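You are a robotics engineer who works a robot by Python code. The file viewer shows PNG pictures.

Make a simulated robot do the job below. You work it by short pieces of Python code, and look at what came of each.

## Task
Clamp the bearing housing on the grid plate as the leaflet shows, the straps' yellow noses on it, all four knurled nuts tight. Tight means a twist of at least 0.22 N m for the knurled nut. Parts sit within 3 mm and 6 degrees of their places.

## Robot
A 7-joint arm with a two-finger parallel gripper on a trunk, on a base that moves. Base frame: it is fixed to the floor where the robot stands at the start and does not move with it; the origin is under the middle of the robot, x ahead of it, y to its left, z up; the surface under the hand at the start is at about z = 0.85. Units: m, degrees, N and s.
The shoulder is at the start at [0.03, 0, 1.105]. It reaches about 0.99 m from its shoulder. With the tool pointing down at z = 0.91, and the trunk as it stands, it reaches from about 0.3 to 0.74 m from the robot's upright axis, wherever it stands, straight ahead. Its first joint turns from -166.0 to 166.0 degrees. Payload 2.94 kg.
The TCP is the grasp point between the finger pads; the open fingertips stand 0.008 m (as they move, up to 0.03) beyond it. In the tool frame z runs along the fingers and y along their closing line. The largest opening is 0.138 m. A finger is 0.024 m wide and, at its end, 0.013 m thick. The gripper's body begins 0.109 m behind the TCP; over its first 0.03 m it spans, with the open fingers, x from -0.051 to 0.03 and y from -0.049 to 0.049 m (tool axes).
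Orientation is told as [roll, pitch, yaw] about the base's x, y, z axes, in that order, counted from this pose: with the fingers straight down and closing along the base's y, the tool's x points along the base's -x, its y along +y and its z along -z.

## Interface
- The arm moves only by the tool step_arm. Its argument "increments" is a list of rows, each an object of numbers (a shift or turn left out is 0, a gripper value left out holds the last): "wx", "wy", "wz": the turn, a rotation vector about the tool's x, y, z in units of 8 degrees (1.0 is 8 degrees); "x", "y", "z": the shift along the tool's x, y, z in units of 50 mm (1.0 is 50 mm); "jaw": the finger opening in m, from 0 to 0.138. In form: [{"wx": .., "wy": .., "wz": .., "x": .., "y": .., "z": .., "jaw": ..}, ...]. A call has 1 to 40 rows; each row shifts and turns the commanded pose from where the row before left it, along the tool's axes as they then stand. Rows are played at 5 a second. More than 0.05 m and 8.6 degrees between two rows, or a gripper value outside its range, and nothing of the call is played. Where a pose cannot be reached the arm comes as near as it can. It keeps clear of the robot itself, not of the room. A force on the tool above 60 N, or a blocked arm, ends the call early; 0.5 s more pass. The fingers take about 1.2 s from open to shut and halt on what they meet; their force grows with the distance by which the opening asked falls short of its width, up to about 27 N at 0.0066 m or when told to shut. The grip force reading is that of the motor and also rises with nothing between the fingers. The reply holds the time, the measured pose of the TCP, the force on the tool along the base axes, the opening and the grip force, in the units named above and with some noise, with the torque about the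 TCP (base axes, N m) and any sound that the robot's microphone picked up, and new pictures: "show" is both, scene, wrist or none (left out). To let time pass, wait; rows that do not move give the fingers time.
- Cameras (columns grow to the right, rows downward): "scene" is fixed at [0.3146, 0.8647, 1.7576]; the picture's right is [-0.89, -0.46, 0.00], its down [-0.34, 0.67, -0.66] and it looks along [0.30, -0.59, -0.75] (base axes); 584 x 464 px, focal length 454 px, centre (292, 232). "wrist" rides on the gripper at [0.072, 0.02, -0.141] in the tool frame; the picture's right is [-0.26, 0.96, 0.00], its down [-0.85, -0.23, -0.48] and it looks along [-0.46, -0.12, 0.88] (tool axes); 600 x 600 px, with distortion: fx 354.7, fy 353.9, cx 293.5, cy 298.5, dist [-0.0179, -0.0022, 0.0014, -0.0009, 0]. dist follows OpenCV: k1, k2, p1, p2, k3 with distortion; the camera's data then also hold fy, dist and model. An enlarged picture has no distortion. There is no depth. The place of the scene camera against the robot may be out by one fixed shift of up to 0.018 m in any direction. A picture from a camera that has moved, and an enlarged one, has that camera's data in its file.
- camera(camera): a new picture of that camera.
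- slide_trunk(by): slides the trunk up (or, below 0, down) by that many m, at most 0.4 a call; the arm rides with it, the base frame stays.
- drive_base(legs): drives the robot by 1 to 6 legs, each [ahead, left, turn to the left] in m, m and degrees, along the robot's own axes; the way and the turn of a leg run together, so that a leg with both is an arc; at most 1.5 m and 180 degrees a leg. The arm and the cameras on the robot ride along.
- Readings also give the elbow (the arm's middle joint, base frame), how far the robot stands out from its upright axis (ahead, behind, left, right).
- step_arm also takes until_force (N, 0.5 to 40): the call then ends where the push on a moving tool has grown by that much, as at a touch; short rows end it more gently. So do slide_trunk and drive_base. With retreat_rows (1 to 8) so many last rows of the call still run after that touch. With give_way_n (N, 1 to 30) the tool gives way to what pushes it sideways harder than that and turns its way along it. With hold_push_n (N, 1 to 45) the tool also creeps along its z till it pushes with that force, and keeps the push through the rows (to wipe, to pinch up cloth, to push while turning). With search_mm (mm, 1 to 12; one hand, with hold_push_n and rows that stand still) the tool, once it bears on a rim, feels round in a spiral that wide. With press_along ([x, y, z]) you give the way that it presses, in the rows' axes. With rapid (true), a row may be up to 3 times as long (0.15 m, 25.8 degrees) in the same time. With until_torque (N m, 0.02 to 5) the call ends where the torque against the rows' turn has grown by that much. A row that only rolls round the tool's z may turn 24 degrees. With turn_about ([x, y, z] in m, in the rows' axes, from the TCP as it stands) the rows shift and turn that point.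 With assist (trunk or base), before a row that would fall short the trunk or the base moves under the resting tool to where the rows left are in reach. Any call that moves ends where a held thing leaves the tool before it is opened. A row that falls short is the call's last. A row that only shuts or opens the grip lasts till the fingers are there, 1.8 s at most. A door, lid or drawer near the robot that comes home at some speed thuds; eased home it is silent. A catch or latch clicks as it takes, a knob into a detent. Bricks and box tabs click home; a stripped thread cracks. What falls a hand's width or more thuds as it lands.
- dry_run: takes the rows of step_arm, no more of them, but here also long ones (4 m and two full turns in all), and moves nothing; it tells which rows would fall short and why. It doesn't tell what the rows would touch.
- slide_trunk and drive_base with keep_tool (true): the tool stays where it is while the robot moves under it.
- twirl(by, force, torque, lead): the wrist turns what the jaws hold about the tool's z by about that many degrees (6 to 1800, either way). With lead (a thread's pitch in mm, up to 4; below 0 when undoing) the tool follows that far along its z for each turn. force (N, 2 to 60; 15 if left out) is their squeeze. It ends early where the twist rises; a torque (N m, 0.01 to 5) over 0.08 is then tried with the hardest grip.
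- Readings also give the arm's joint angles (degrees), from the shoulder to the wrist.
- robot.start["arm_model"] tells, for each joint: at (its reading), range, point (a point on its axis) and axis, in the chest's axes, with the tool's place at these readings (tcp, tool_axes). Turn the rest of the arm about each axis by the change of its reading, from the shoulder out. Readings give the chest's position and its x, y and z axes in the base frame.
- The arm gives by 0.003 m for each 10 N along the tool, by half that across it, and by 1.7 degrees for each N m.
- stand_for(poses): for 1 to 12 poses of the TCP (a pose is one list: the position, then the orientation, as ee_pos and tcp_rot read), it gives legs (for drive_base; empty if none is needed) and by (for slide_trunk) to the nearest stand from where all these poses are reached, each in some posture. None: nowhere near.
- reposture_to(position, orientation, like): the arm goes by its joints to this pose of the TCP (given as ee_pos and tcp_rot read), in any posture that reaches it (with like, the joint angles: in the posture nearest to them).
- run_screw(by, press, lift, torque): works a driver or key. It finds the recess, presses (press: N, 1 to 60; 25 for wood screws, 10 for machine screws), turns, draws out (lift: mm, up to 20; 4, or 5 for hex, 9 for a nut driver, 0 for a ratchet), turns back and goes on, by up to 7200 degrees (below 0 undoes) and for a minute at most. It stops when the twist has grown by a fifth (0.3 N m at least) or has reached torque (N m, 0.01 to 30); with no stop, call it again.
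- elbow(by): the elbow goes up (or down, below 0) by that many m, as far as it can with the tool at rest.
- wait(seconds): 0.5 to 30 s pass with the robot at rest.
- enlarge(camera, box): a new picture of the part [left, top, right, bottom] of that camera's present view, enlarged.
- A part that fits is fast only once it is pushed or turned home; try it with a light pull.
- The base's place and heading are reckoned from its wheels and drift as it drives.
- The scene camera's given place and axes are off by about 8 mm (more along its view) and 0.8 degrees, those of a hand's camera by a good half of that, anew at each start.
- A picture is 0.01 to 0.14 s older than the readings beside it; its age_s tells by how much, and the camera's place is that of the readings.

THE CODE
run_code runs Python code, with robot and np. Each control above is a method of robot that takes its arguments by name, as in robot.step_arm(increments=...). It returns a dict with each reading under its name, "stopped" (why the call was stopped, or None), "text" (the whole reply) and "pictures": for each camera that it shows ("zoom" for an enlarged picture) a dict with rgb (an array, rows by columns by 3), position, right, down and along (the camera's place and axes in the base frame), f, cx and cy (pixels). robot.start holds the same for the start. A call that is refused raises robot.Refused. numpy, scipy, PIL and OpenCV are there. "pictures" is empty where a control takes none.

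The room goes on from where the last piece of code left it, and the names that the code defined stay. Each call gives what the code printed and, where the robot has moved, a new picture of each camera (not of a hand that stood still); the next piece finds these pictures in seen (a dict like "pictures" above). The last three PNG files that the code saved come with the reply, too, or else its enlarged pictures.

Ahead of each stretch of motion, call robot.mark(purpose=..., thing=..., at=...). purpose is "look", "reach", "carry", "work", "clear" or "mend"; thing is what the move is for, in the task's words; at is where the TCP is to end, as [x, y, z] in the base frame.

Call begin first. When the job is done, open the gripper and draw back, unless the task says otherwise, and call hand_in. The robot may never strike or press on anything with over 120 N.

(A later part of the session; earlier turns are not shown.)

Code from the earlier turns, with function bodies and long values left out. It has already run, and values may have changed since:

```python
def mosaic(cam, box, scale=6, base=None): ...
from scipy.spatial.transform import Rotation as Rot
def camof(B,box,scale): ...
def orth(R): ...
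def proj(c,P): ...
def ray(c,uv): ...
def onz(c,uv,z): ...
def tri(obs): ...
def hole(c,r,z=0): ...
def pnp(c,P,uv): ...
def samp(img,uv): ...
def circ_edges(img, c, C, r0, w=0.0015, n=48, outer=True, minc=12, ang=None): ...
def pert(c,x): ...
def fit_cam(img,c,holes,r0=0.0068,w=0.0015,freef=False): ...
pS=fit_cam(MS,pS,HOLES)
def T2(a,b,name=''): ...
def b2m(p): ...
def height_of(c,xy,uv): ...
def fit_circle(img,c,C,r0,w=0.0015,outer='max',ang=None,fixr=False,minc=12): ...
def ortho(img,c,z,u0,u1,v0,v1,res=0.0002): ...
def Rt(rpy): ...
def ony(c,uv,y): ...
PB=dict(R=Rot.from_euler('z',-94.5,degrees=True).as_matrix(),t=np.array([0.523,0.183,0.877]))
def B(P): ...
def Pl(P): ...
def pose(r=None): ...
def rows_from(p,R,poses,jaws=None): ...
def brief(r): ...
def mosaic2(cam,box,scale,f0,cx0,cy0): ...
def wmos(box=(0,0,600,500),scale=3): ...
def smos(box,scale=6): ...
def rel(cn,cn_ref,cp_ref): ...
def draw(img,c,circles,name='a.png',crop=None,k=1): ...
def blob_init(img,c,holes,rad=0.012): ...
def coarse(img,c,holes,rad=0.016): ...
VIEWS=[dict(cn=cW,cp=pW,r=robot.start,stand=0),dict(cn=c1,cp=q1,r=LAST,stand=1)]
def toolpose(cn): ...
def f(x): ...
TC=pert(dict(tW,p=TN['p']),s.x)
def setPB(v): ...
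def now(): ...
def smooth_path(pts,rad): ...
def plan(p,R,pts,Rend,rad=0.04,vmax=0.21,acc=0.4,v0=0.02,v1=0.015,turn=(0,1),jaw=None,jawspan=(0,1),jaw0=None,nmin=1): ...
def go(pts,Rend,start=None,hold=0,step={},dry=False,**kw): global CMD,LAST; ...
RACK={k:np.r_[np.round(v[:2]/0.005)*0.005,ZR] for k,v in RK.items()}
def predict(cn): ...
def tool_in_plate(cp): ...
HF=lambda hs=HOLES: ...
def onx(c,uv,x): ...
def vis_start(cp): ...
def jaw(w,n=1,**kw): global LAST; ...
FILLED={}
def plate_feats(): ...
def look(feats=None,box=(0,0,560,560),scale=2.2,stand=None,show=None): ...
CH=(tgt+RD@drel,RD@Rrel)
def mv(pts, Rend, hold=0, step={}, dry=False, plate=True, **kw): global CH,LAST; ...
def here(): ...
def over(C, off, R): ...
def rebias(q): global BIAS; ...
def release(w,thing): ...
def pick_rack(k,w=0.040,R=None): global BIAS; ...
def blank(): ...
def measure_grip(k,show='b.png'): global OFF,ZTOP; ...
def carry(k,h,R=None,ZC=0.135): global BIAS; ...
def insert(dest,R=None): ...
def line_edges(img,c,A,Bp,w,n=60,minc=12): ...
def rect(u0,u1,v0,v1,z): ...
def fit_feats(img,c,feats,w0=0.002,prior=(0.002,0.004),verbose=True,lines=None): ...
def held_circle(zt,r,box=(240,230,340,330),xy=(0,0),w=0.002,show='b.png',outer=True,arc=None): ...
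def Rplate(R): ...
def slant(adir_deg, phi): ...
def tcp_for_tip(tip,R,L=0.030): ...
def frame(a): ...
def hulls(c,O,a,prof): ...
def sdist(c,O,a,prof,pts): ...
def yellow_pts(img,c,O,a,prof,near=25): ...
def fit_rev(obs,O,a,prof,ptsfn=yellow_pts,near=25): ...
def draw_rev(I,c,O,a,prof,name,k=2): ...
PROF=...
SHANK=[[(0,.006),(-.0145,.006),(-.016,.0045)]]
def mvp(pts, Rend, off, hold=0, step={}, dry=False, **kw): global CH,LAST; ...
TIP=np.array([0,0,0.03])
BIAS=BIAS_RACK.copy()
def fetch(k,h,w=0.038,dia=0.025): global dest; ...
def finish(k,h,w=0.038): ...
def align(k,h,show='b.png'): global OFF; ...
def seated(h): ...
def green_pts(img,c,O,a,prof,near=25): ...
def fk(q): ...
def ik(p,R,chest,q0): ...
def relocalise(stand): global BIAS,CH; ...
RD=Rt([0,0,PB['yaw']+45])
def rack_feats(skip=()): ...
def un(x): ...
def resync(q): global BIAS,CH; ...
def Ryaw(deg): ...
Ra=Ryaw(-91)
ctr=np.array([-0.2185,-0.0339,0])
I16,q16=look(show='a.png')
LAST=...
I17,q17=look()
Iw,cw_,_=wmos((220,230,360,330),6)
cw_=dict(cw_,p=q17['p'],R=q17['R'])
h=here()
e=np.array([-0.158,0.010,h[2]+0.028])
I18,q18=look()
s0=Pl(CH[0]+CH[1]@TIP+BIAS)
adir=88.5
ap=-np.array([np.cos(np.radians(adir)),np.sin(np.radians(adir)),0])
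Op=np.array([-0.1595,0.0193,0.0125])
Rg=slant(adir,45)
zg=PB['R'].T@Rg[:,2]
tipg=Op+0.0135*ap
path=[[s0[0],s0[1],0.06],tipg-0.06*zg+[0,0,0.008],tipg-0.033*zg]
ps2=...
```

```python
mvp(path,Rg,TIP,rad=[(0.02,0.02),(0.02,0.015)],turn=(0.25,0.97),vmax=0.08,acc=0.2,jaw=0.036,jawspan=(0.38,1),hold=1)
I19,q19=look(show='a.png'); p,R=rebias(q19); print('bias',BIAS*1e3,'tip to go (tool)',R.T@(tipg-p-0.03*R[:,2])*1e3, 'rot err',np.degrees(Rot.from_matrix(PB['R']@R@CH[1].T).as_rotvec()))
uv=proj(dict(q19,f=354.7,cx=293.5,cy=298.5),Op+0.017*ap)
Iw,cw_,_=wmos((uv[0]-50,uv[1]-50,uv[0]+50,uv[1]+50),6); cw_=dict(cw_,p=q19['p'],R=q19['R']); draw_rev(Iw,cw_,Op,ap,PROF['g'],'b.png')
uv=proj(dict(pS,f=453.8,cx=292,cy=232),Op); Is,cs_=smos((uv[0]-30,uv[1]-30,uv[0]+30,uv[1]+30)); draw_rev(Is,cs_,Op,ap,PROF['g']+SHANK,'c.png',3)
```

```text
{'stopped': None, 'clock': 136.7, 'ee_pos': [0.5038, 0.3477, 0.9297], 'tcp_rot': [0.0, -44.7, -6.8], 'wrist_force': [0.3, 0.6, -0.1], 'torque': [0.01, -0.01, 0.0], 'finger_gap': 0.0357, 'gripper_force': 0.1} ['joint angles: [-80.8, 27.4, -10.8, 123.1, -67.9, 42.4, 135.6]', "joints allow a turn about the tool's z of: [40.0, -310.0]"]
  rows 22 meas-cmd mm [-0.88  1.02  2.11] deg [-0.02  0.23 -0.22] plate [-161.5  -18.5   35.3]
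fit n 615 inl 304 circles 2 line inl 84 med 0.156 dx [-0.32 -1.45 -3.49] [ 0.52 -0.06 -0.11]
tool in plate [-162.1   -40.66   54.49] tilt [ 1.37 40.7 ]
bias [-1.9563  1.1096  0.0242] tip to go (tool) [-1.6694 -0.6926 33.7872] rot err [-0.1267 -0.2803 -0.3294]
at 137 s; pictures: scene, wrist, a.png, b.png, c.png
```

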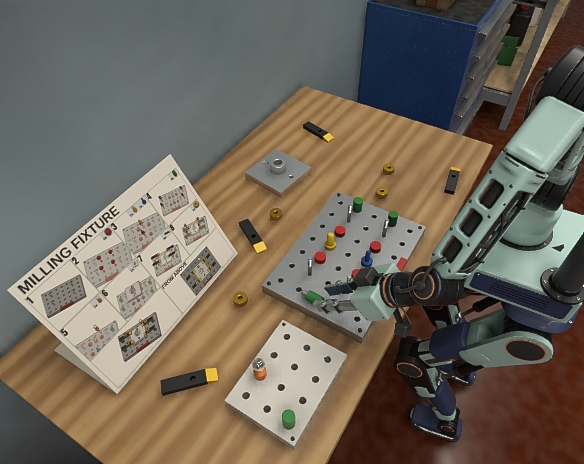

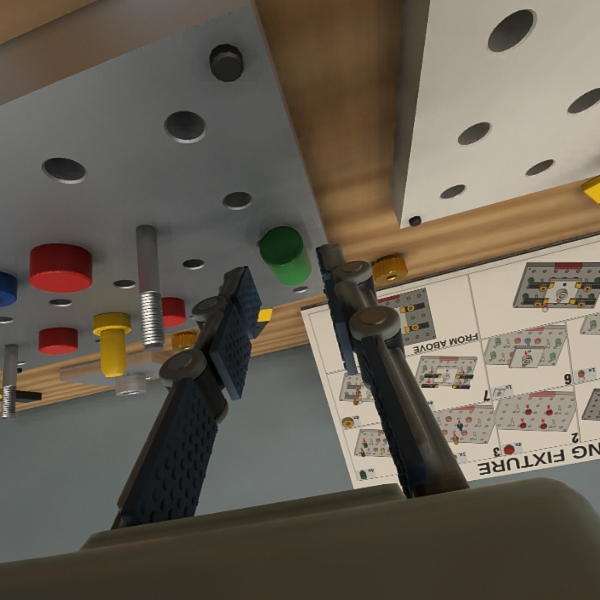

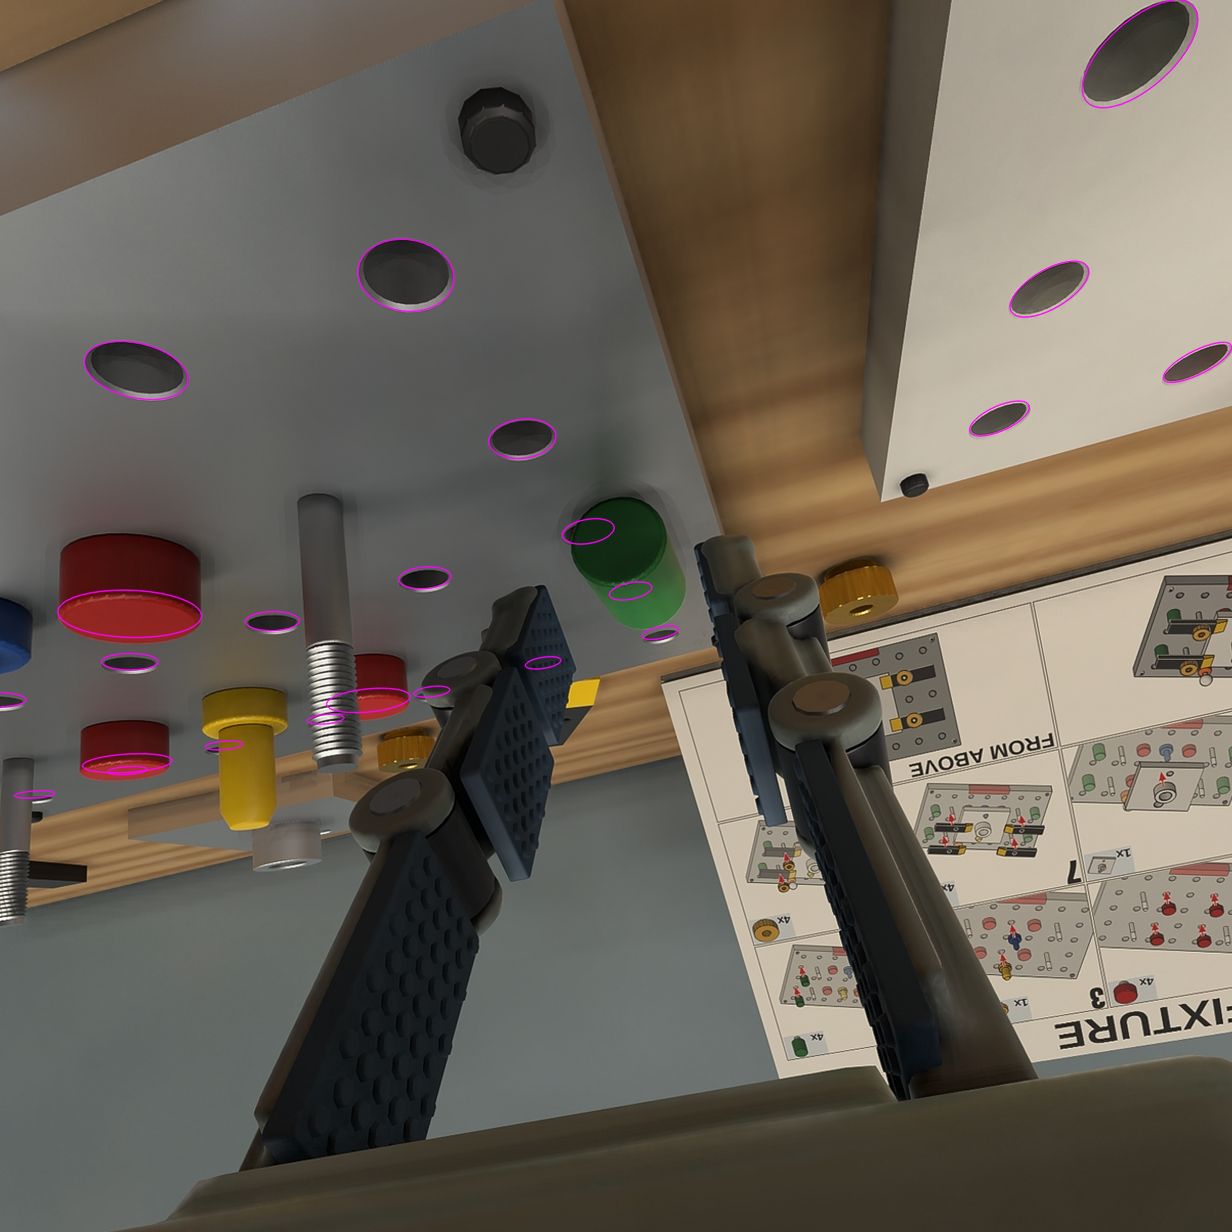

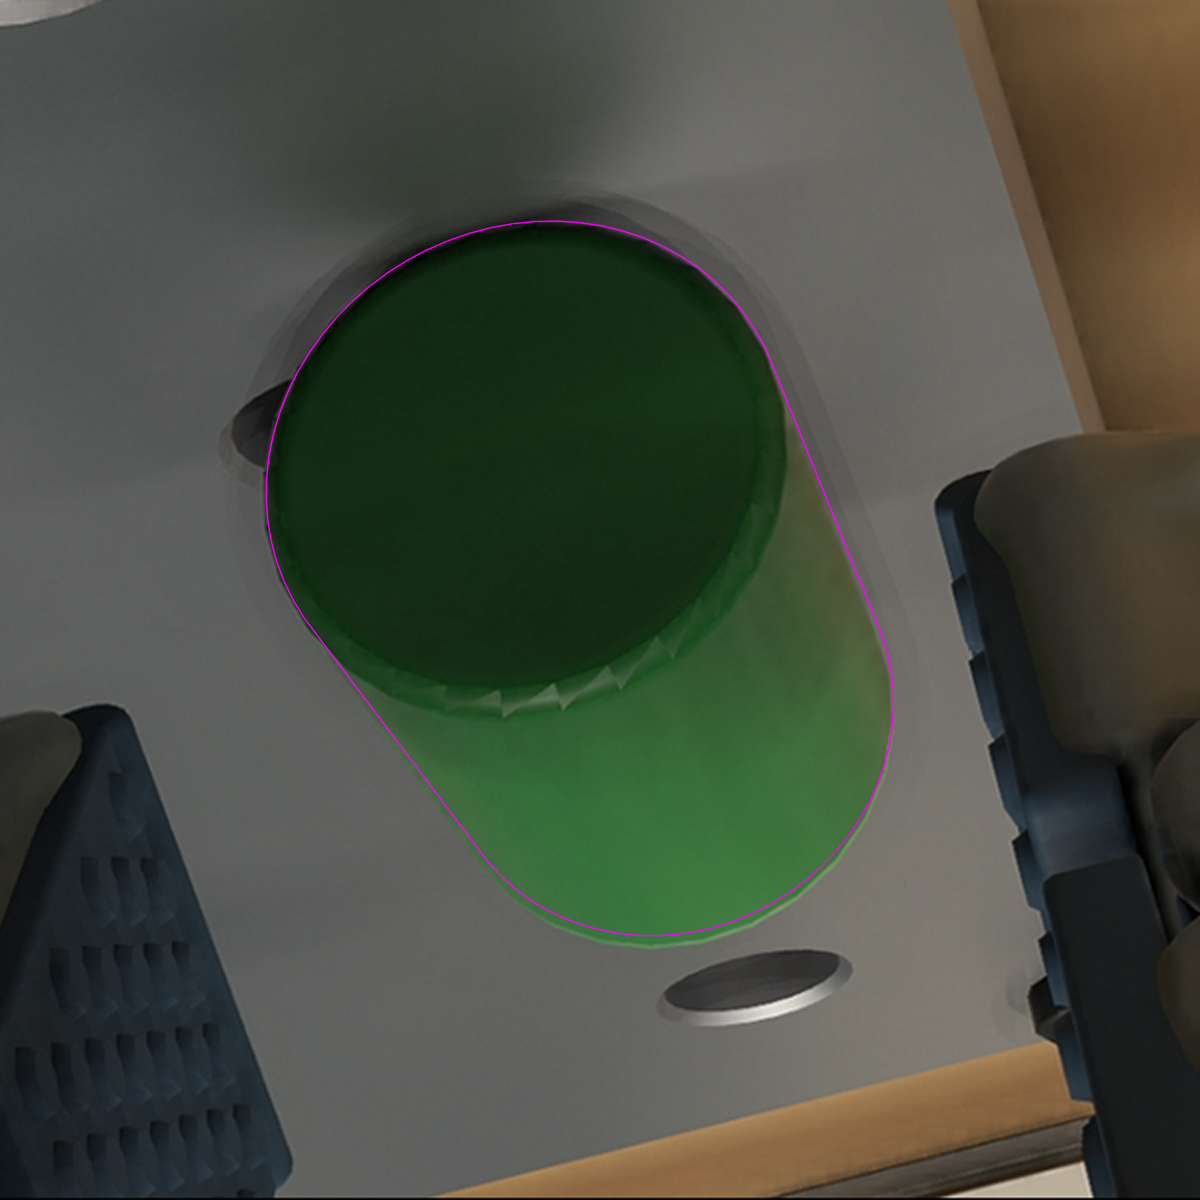

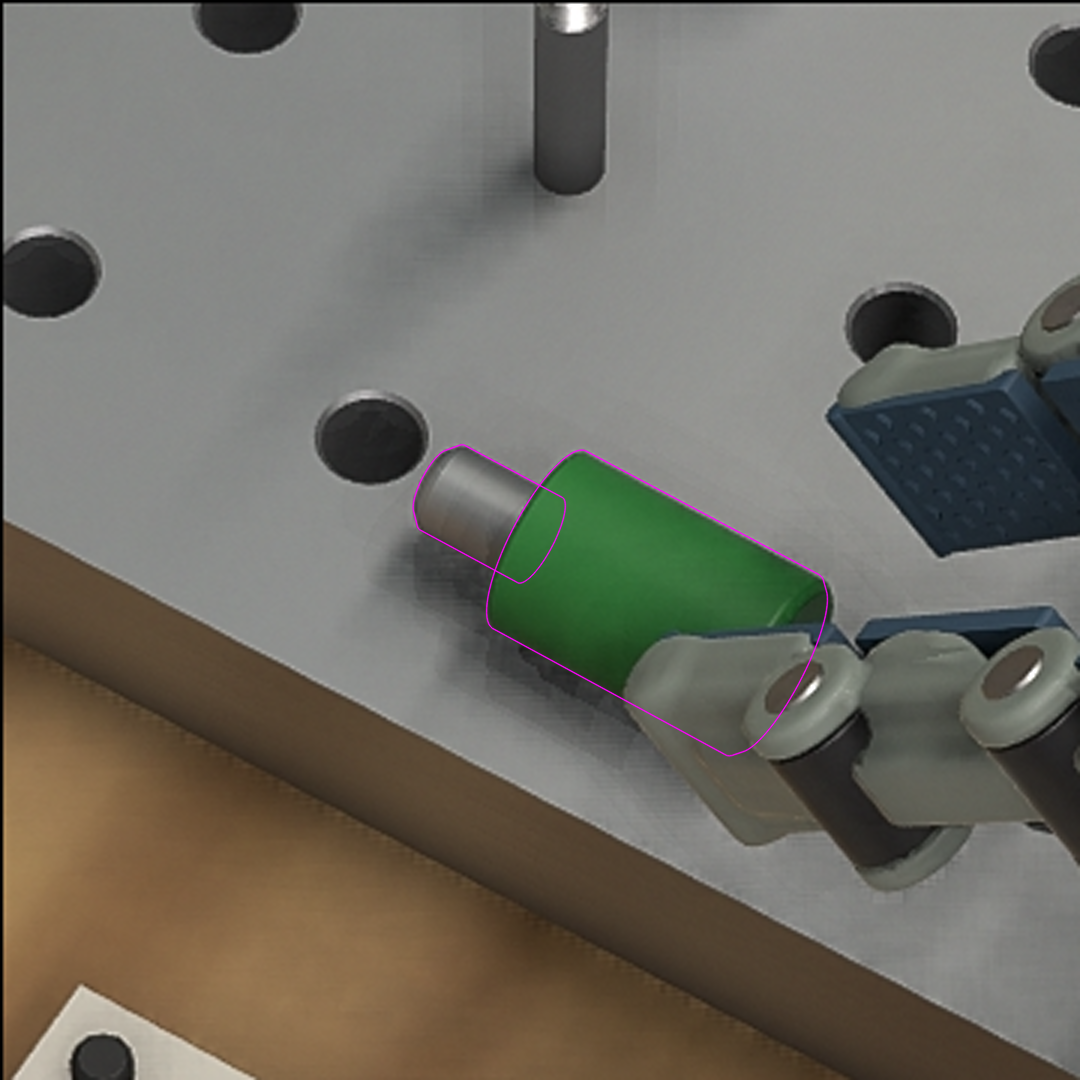

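```python
g=predict(VIEWS[-1]['cn']); g['p']=q19['p']+[0,0.001,0.0018]
q19=fit_feats(I19,g,plate_feats()+rack_feats(),w0=0.0025,prior=(0.002,0.0003)); p,R=rebias(q19); print(p*1e3,BIAS*1e3)
mvp([tipg-0.015*zg,tipg],Rg,TIP,rad=0.005,vmax=0.025,step=dict(until_force=5))
if not LAST['stopped']:
    LAST=robot.step_arm(increments=[dict(jaw=0.028),dict(jaw=0.023),dict(jaw=0.0)]); brief(LAST)
I20,q20=look(); p,R=rebias(q20)
Ot=R.T@(Op-p); at=R.T@ap; Ot[1]=-0.00025; print(Ot*1e3,at)
Iw,cw_,_=wmos((235,225,335,325),6); draw_rev(Iw,dict(cw_,p=TC['p'],R=TC['R']),Ot,at,PROF['g'],'b.png')
Ri=slant(85,-45); s0=Pl(CH[0]+CH[1]@TIP+BIAS); e0=hole(1,4,0.027)+PB['R'].T@Ri@(TIP-Ot)
path=[[s0[0],s0[1],0.046],[e0[0],e0[1],0.046],e0]
ps2=mvp(path,Ri,TIP,rad=[(0.025,0.02),(0.02,0.004)],turn=(0.1,0.95),vmax=0.06,acc=0.2,hold=1,dry=True)
for q,Q in ps2[::2]: print(np.round(Pl(q+Q@TIP+BIAS)*1e3),np.round(Pl(q+Q@(Ot-0.016*at)+BIAS)*1e3),np.round(Pl(q+Q@[0,0,-0.13])*1e3))
```

```text
fit n 914 inl 429 circles 6 line inl 116 med 0.17 dx [ 0.34 -0.25 -0.76] [-0.01  0.08 -0.06]
[-162.0097  -40.3046   54.057 ] [-1.6141  0.9873 -0.4041]
{'stopped': None, 'clock': 138.6, 'ee_pos': [0.5293, 0.3435, 0.9086], 'tcp_rot': [0.0, -44.7, -6.8], 'wrist_force': [-0.4, -0.3, 0.0], 'torque': [0.02, -0.01, -0.02], 'finger_gap': 0.0357, 'gripper_force': 0.1} ['joint angles: [-78.9, 31.1, -12.7, 122.3, -72.1, 38.6, 138.4]', "joints allow a turn about the tool's z of: [50.0, -310.0]"]
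  rows 7 meas-cmd mm [-1.35  0.45  1.4 ] deg [ 0.09  0.22 -0.24] plate [-159.3    6.    12.5]
{'stopped': None, 'clock': 140.2, 'ee_pos': [0.5289, 0.3437, 0.9086], 'tcp_rot': [0.3, -45.2, -6.7], 'wrist_force': [-0.6, 0.7, 0.4], 'torque': [-0.01, -0.03, 0.0], 'finger_gap': 0.0244, 'gripper_force': 25.6} ['mean force: [0.18, -0.11, 0.02]', 'joint angles: [-79.3, 31.1, -13.0, 122.8, -73.3, 38.4, 139.6]', "joints allow a turn about the tool's z of: [50.0, -310.0]"]
fit n 474 inl 172 circles 0 line inl 49 med 0.261 dx [-0.09  0.76 -1.21] [-0.01 -0.09  0.  ]
tool in plate [-159.86  -14.74   33.11] tilt [ 0.86 40.54]
[-9.4686 -0.25   38.6497] [ 0.7066  0.0024 -0.7077]
17 every row is in reach
[-159.    6.   14.] [-158.   35.   15.] [-162. -106.  127.]
[-159.    7.   23.] [-158.   35.   22.] [-162. -100.  141.]
[-159.    8.   33.] [-158.   36.   26.] [-160.  -66.  174.]
[-158.   13.   42.] [-157.   38.   27.] [-157.  -18.  198.]
[-156.   23.   46.] [-155.   42.   24.] [-153.   37.  204.]
[-154.   33.   46.] [-153.   45.   20.] [-148.   92.  194.]
[-152.   43.   45.] [-151.   47.   17.] [-143.  141.  171.]
[-150.   49.   42.] [-150.   50.   13.] [-140.  163.  154.]
[-150.   49.   40.] [-150.   50.   11.] [-140.  163.  152.]
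at 140 s; pictures: scene, wrist, b.png
```

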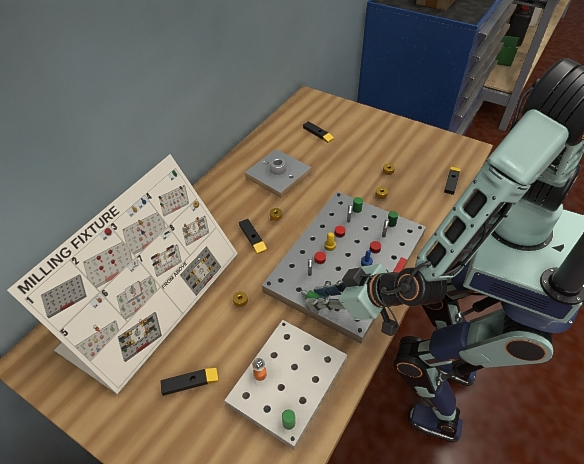

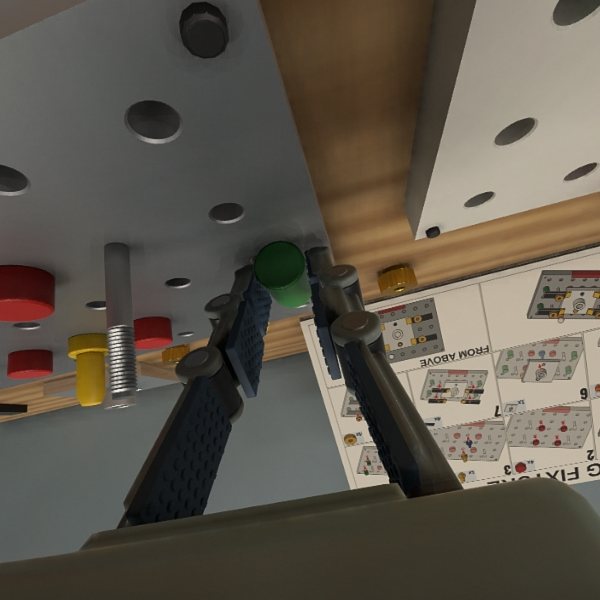

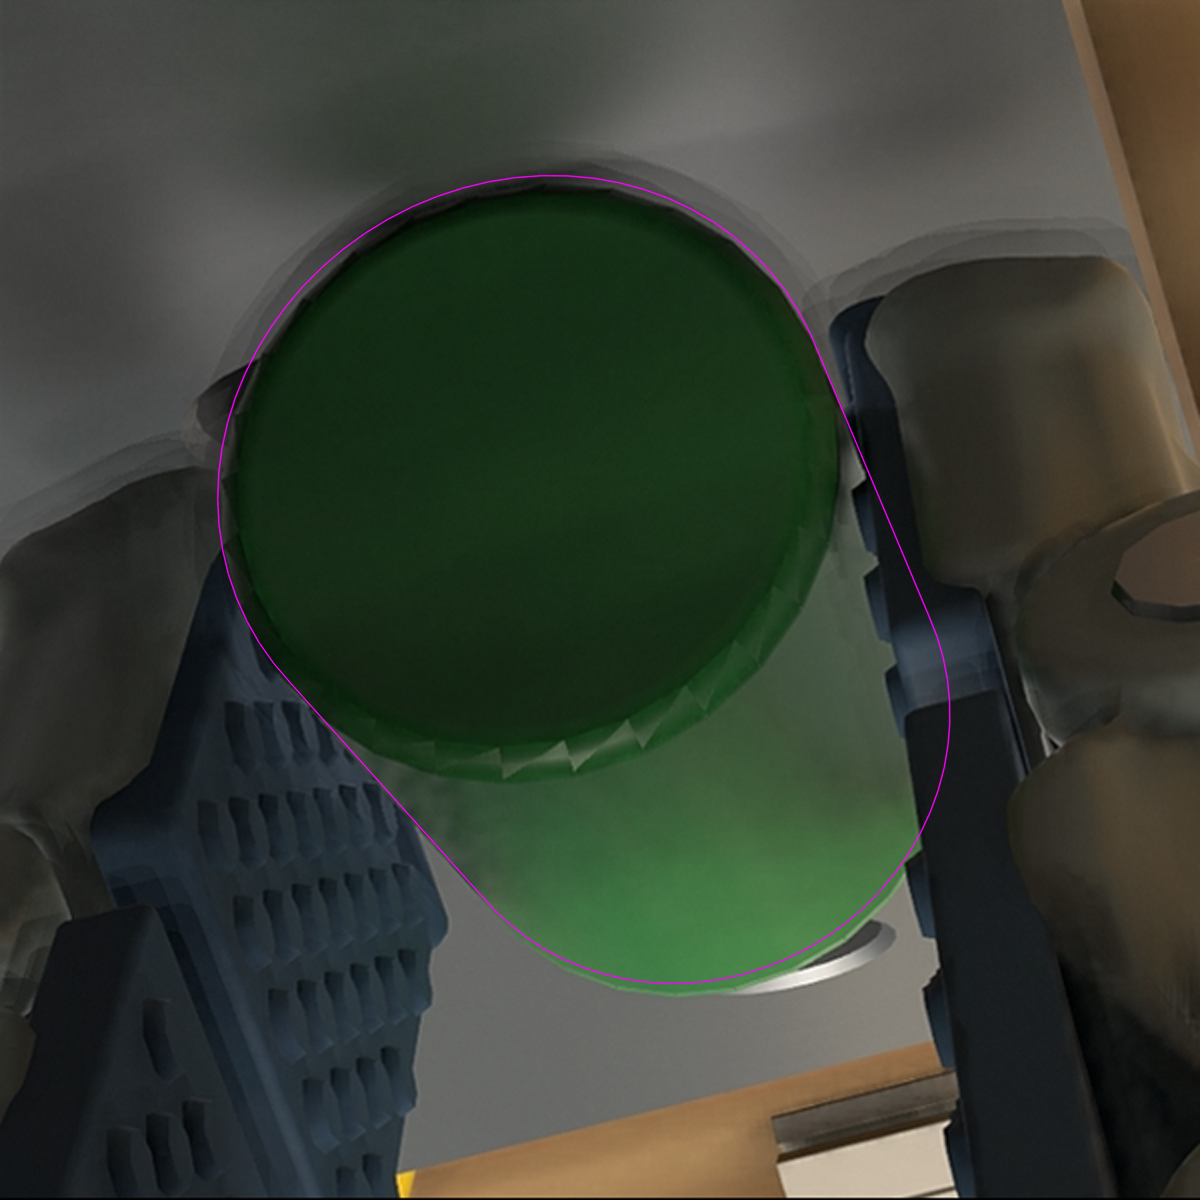

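```python
Ot=Ot+[-0.0005,0,0]
robot.mark(purpose='mend',thing='green heel post, to its hole',at=B(tcp_for_tip(e0-[0,0,0.027],Ri)).tolist())
mvp(path,Ri,TIP,rad=[(0.025,0.02),(0.02,0.004)],turn=(0.1,0.95),vmax=0.06,acc=0.2,hold=1,nmin=19)
I21,q21=look(show='c.png'); p,R=tool_in_plate(q21); O=p+R@Ot; a=R@at; print(O*1e3,a)
Iw,cw_,_=wmos((235,225,335,325),6); cw_=dict(cw_,p=q21['p'],R=q21['R'])
uv=proj(dict(pS,f=453.8,cx=292,cy=232),hole(1,4,0.03)); Is,cs_=smos((uv[0]-35,uv[1]-35,uv[0]+35,uv[1]+35))
draw_rev(Iw,cw_,O,a,PROF['g'],'a.png'); draw_rev(Is,cs_,O,a,PROF['g']+SHANK,'b.png',3)
```

```text
{'stopped': None, 'clock': 144.4, 'ee_pos': [0.6123, 0.3248, 0.9372], 'tcp_rot': [0.3, 45.0, -9.6], 'wrist_force': [-0.4, -0.6, -1.6], 'torque': [0.0, 0.0, -0.03], 'finger_gap': 0.0244, 'gripper_force': 25.7} ['joint angles: [-18.9, 67.3, 19.6, 44.1, 10.8, 104.8, 41.5]', "joints allow a turn about the tool's z of: [140.0, -230.0]"]
  rows 20 meas-cmd mm [-0.09  0.5   1.3 ] deg [ 0.14 -0.04  0.21] plate [-150.5   50.4   40.4]
fit n 1446 inl 874 circles 14 line inl 205 med 0.097 dx [ 0.33  0.43 -0.83] [-0.02  0.01 -0.09]
tool in plate [-148.41   71.83   60.82] tilt [ -3.55 -40.36]
[-149.9753   51.6087   26.444 ] [0.0003 0.0009 1.    ]
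at 144 s; pictures: scene, wrist, c.png, a.png, b.png
```

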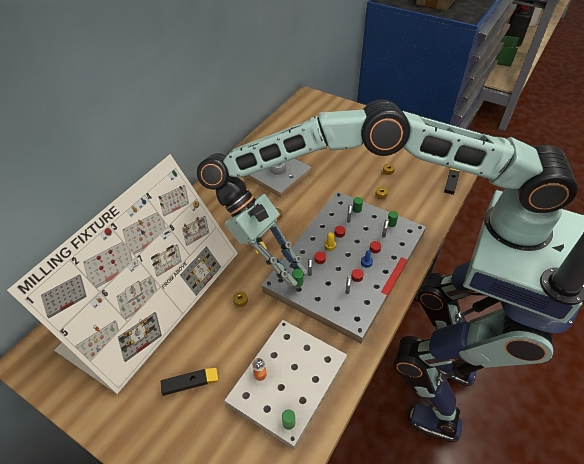

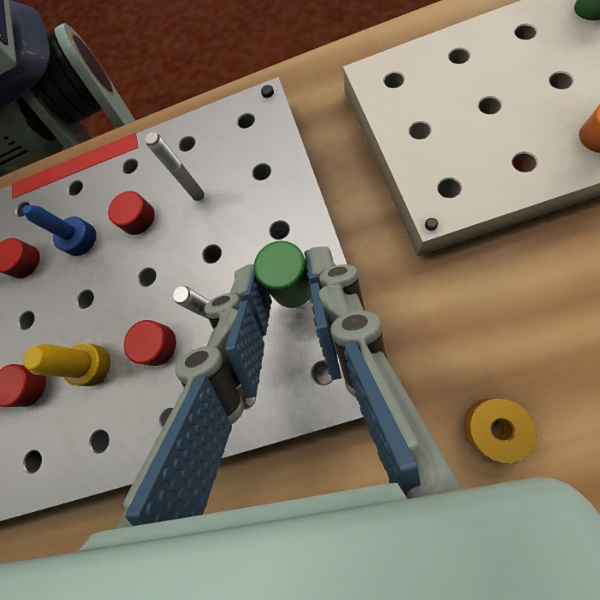

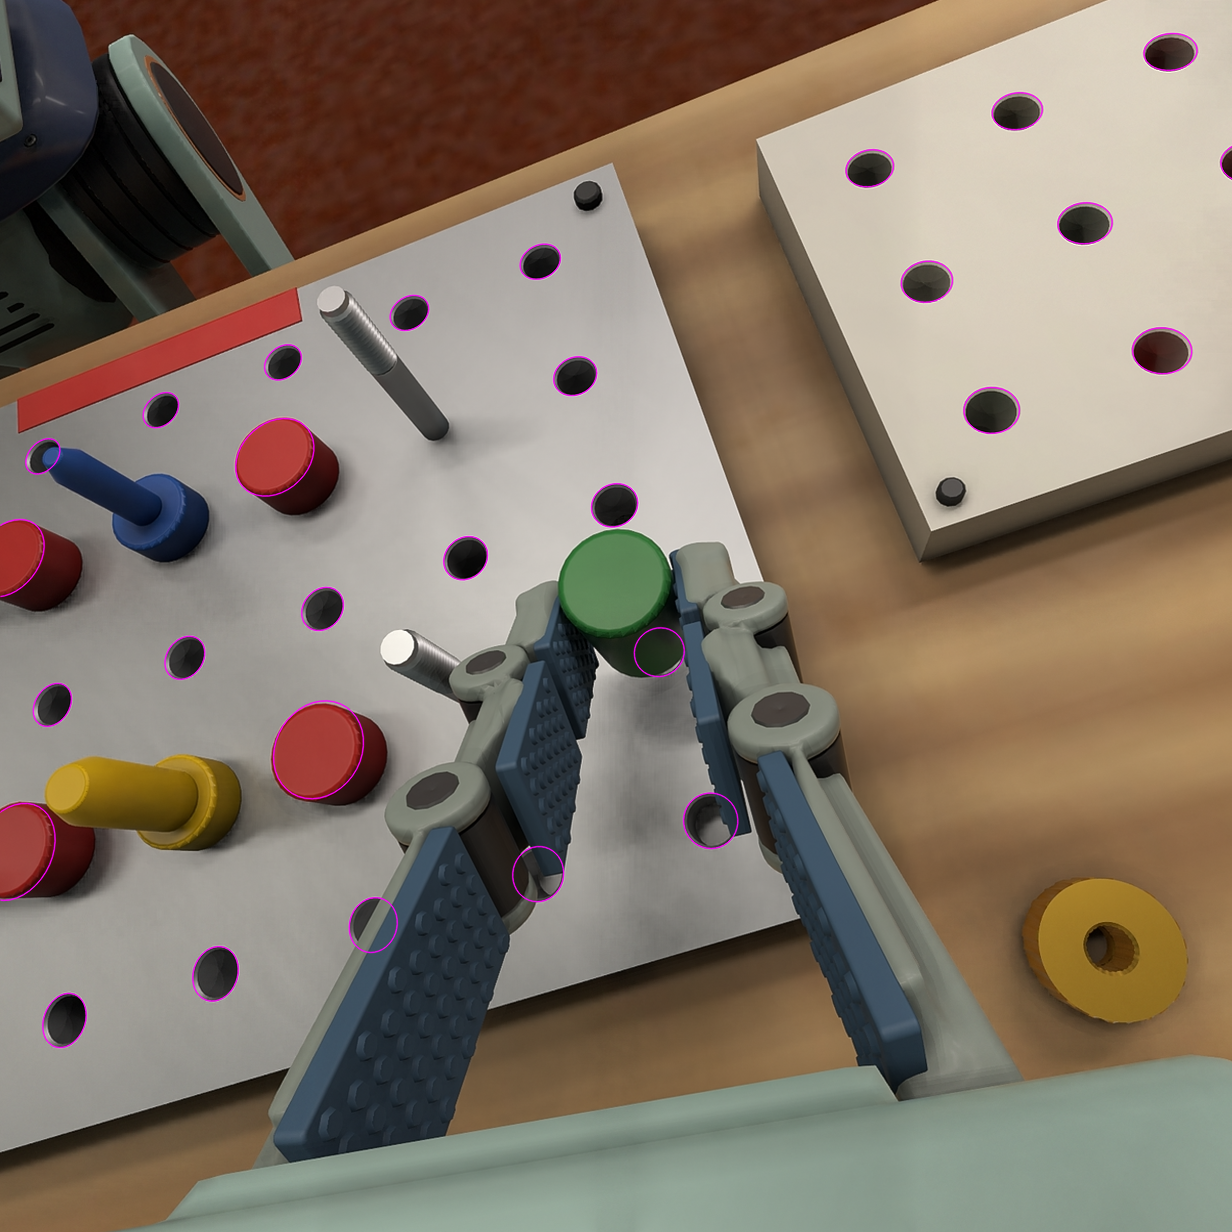

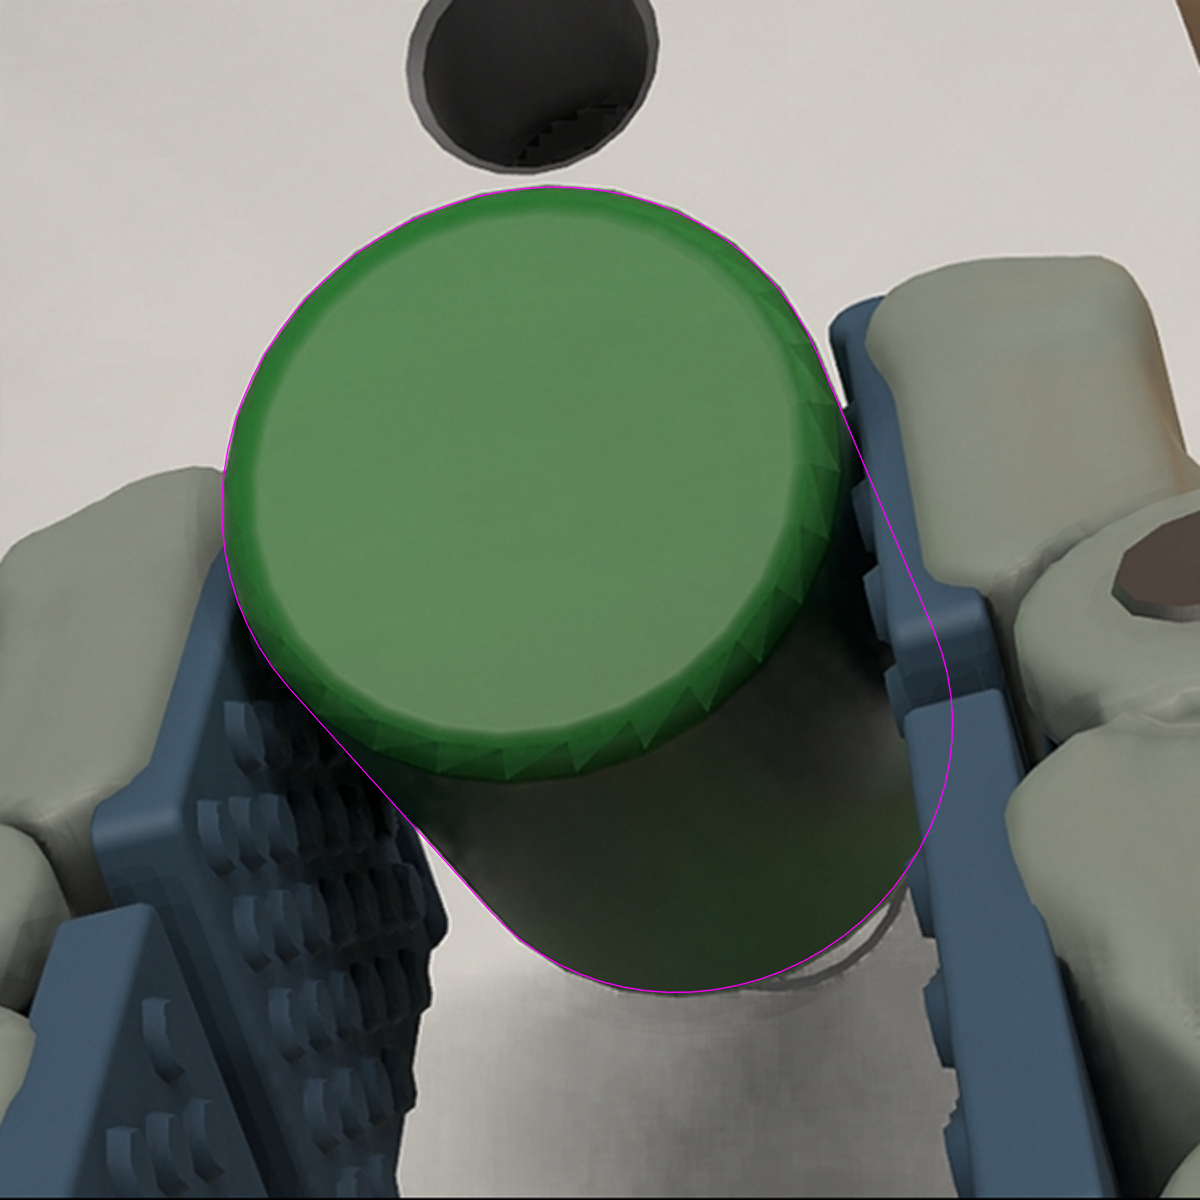

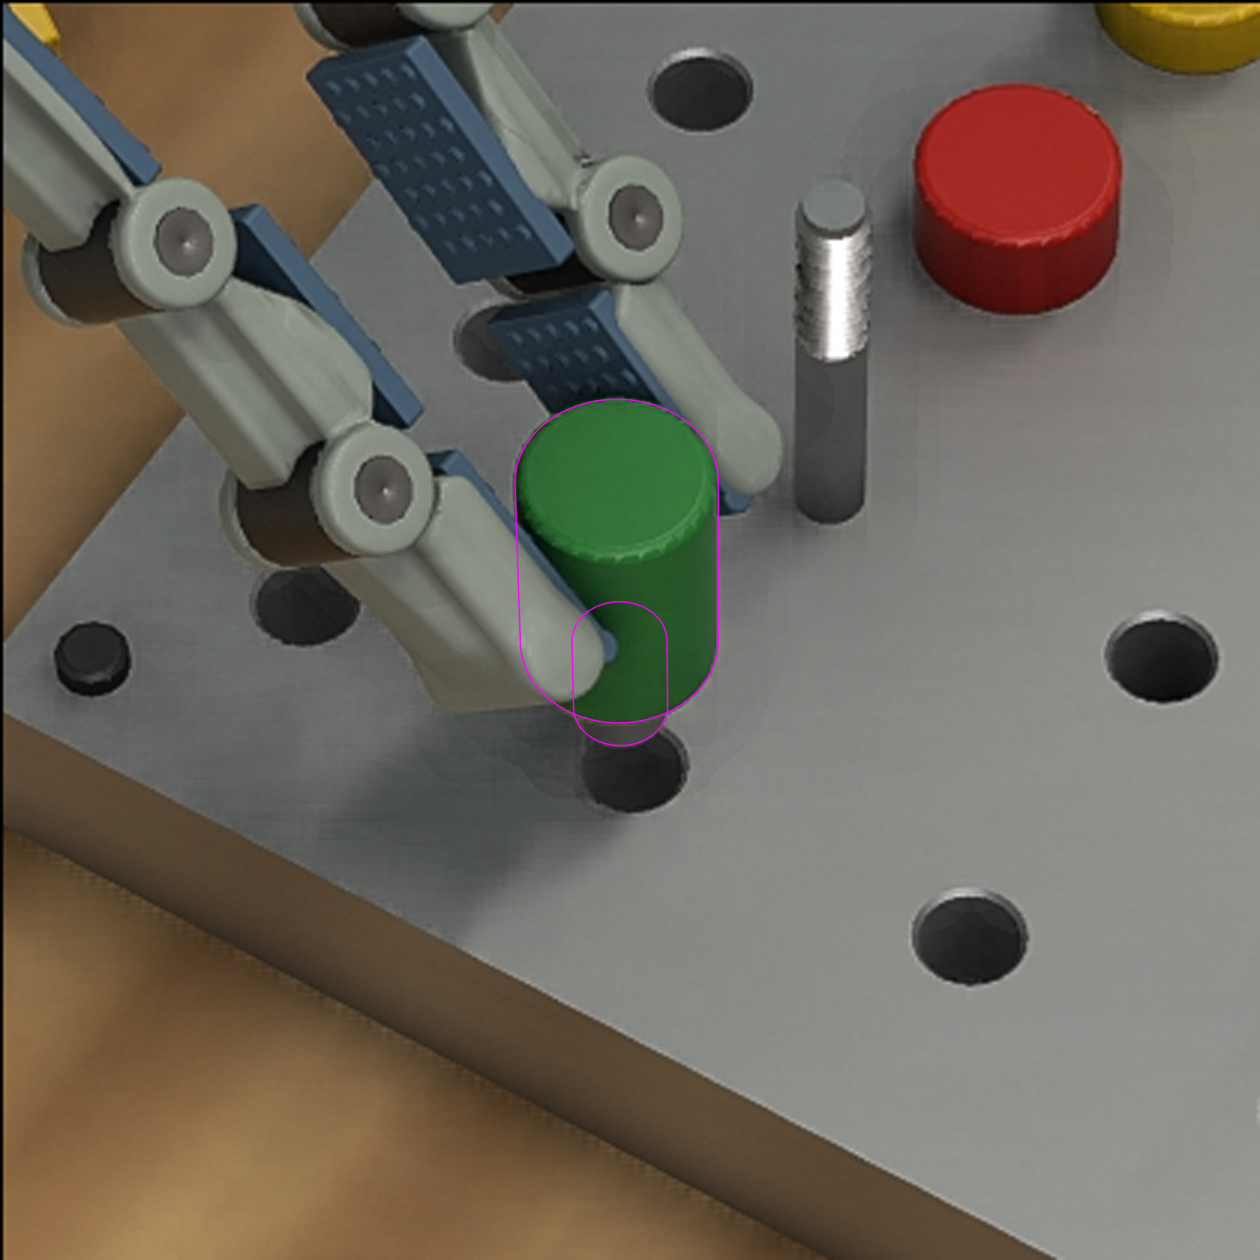

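```python
BIAS=B(O)-(CH[0]+CH[1]@Ot)
mvp([hole(1,4,0.019),hole(1,4,-0.0018)],CH[1],Ot,rad=0.003,vmax=0.025,hold=2,step=dict(until_force=7))
I22,q22=look(); p,R=tool_in_plate(q22); print('base by hand',(p+R@Ot)*1e3)
Is,cs_=smos((uv[0]-35,uv[1]-35,uv[0]+35,uv[1]+35)); draw_rev(Is,cs_,hole(1,4),np.array([0,0,1.]),PROF['g'],'b.png',3)
```

```text
{'stopped': "stopped in row 8: the force on the tool changed by as much as was asked; the commanded pose now lies on the row's line, as far along as the tool got", 'clock': 146.5, 'ee_pos': [0.6116, 0.3251, 0.9121], 'tcp_rot': [0.4, 45.0, -9.5], 'wrist_force': [1.0, -0.1, 0.0], 'torque': [0.01, -0.02, 0.01], 'finger_gap': 0.0244, 'gripper_force': 25.5} ['mean force: [0.0, -0.73, 5.75]', 'joint angles: [-18.9, 69.1, 19.2, 44.9, 10.5, 102.4, 40.4]', "joints allow a turn about the tool's z of: [140.0, -230.0]", "stopped in row 8: the force on the tool changed by as much as was asked; the commanded pose now lies on the row's line, as far along as the tool got"]
STOPPED stopped in row 8: the force on the tool changed by as much as was asked; the commanded pose now lies on the row's line, as far along as the tool got
  rows 8 meas-cmd mm [0.25 0.28 0.49] deg [0. 0. 0.] plate [-151.2   49.9    2.3]
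fit n 1169 inl 766 circles 12 line inl 186 med 0.081 dx [ 0.46  0.27 -1.7 ] [ 0.08 -0.13 -0.05]
tool in plate [-148.73   70.65   34.92] tilt [ -3.6  -40.33]
base by hand [-150.3354   50.4448    0.53  ]
at 146 s; pictures: scene, wrist, b.png
```

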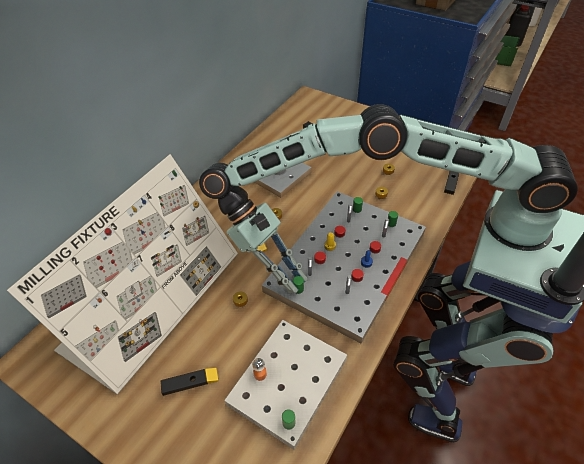

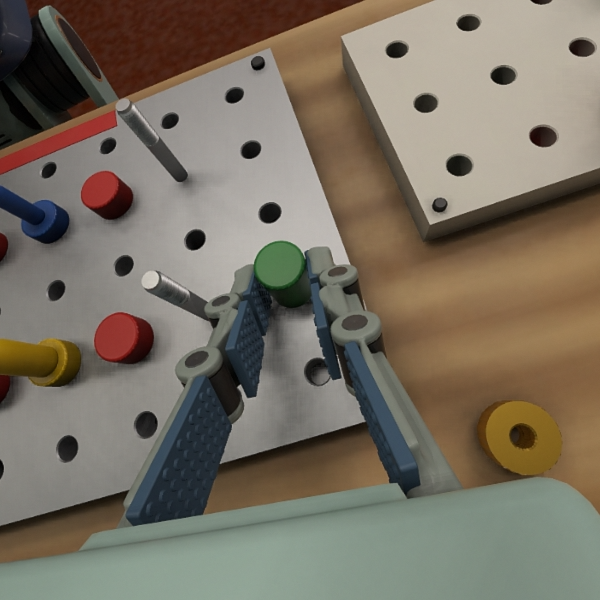

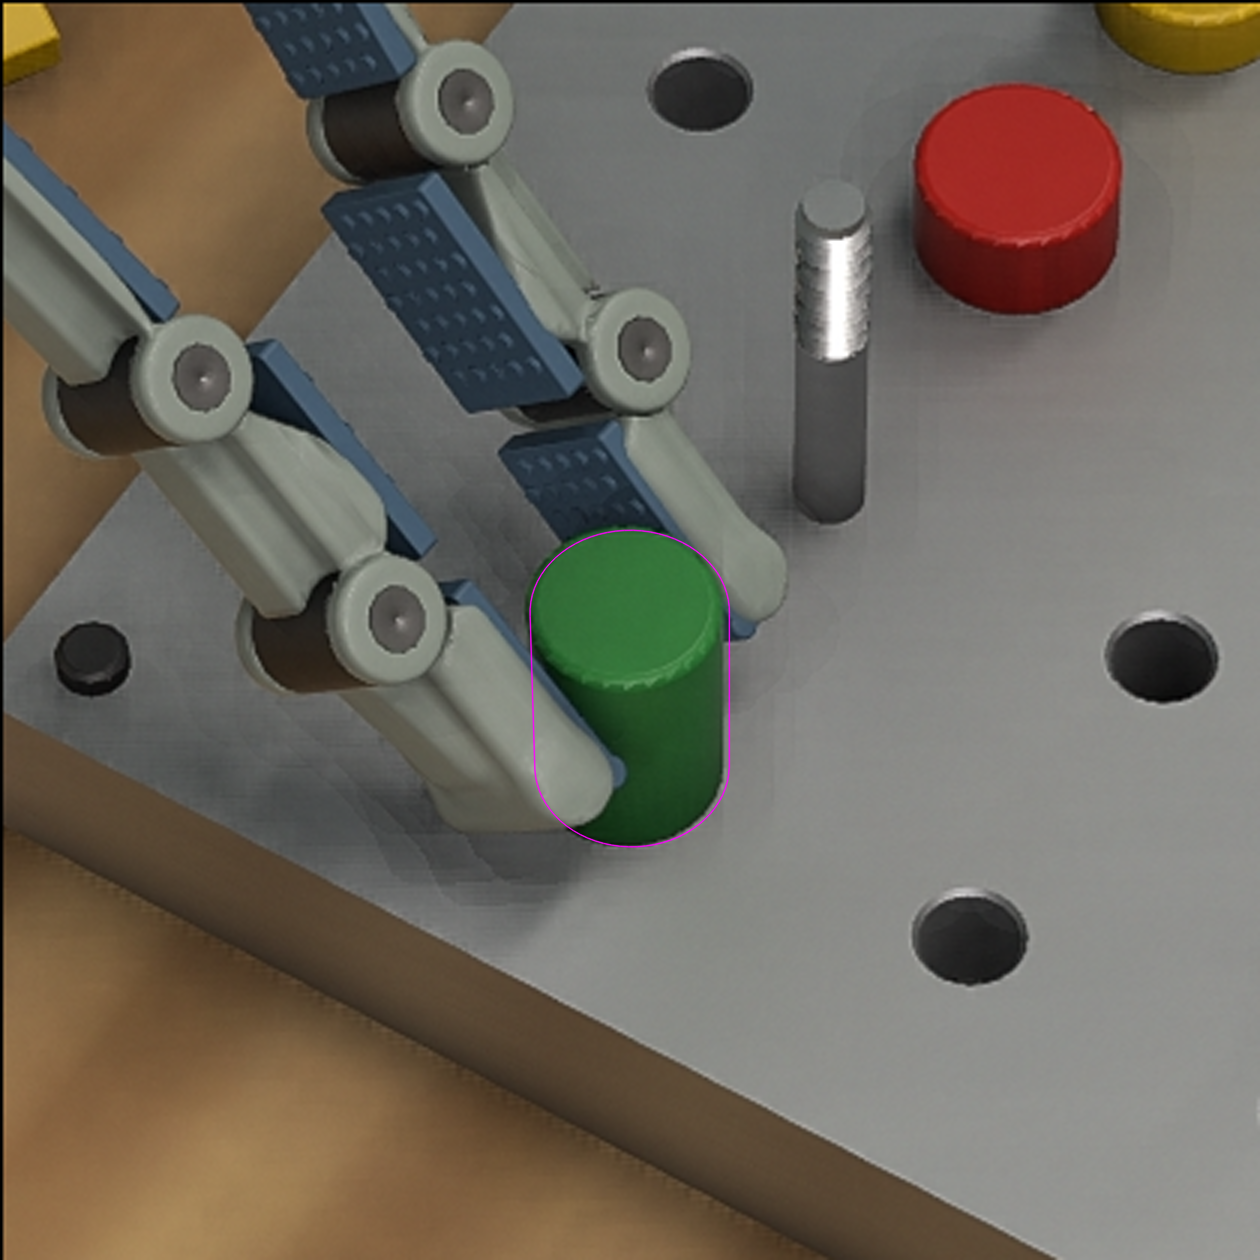

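```python
FILLED[(1,4)]='g2'; resync(q22)
release(0.035,'green heel post')
s0=Pl(CH[0]+CH[1]@TIP); g=RACK['g4']+[0,0,0.008]
robot.mark(purpose='reach',thing='green heel post',at=B(g+[0,0,0.03]).tolist())
path=[[s0[0],s0[1]+0.008,0.09],[g[0],g[1],0.09],g]
mvp(path,RD,TIP,rad=[(0.035,0.04),(0.05,0.035)],turn=(0.15,0.78),jaw=0.040,jawspan=(0.3,1),acc=0.35,vmax=0.19,dry=True)
mvp(path,RD,TIP,rad=[(0.035,0.04),(0.05,0.035)],turn=(0.15,0.78),jaw=0.040,jawspan=(0.3,1),acc=0.35,vmax=0.19)
I,q=look(plate_feats()+rack_feats(['g4'])); p,R=tool_in_plate(q); o=R.T@(g-p); print(o*1e3)
if abs(o[1])<0.002 and abs(o[0])<0.004:
    jaw(0.0); measure_grip('g4')
```

```text
{'stopped': None, 'clock': 147.0, 'ee_pos': [0.6116, 0.325, 0.9121], 'tcp_rot': [0.4, 45.0, -9.5], 'wrist_force': [-0.6, -0.7, 0.5], 'torque': [0.0, 0.02, 0.03], 'finger_gap': 0.0348, 'gripper_force': 0.1} ['mean force: [0.22, 0.22, -0.03]', 'joint angles: [-18.9, 69.1, 19.2, 45.0, 10.5, 102.4, 40.4]', "joints allow a turn about the tool's z of: [140.0, -230.0]"]
15 every row is in reach
{'stopped': None, 'clock': 150.5, 'ee_pos': [0.4739, 0.6049, 0.9091], 'tcp_rot': [0.1, -0.2, -50.0], 'wrist_force': [0.2, 0.1, -0.7], 'torque': [-0.03, -0.01, -0.01], 'finger_gap': 0.0399, 'gripper_force': 0.1} ['joint angles: [-64.4, 60.5, 1.6, 46.8, -1.5, 72.7, 115.5]', "joints allow a turn about the tool's z of: [60.0, -300.0]"]
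  rows 15 meas-cmd mm [-1.1  -0.73 -1.15] deg [ 0.02 -0.12 -0.01] plate [-414.2  -91.     2.9]
fit n 524 inl 260 circles 3 line inl 132 med 0.151 dx [-1.31  0.37  0.34] [-0.12 -0.09 -0.18]
tool in plate [-415.16  -91.17   33.22] tilt [ 0.05 -0.  ]
[-0.9174  0.7386 29.2185]
{'stopped': None, 'clock': 151.2, 'ee_pos': [0.4734, 0.6045, 0.9114], 'tcp_rot': [0.2, -0.2, -50.0], 'wrist_force': [0.7, -0.1, 0.6], 'torque': [0.02, -0.02, 0.04], 'finger_gap': 0.0252, 'gripper_force': 26.7} ['mean force: [0.32, 0.07, 0.15]', 'joint angles: [-64.4, 60.4, 1.6, 46.8, -1.5, 72.7, 115.5]', "joints allow a turn about the tool's z of: [60.0, -300.0]"]
fit n 536 inl 287 circles 0 line inl 192 med 0.13 dx [-0.95  0.11 -1.75] [ 0.03  0.01 -0.07]
tool in plate [-415.18  -91.61   34.49] tilt [-0.1   0.05]
expected [-1.2614  1.0071  3.988 ] bias [-1.5854  0.3165  0.4869]
held centre (tool) [-1.51 -0.36  3.99] r 12.48 0.161 47
at 151 s; pictures: scene, wrist, b.png
```

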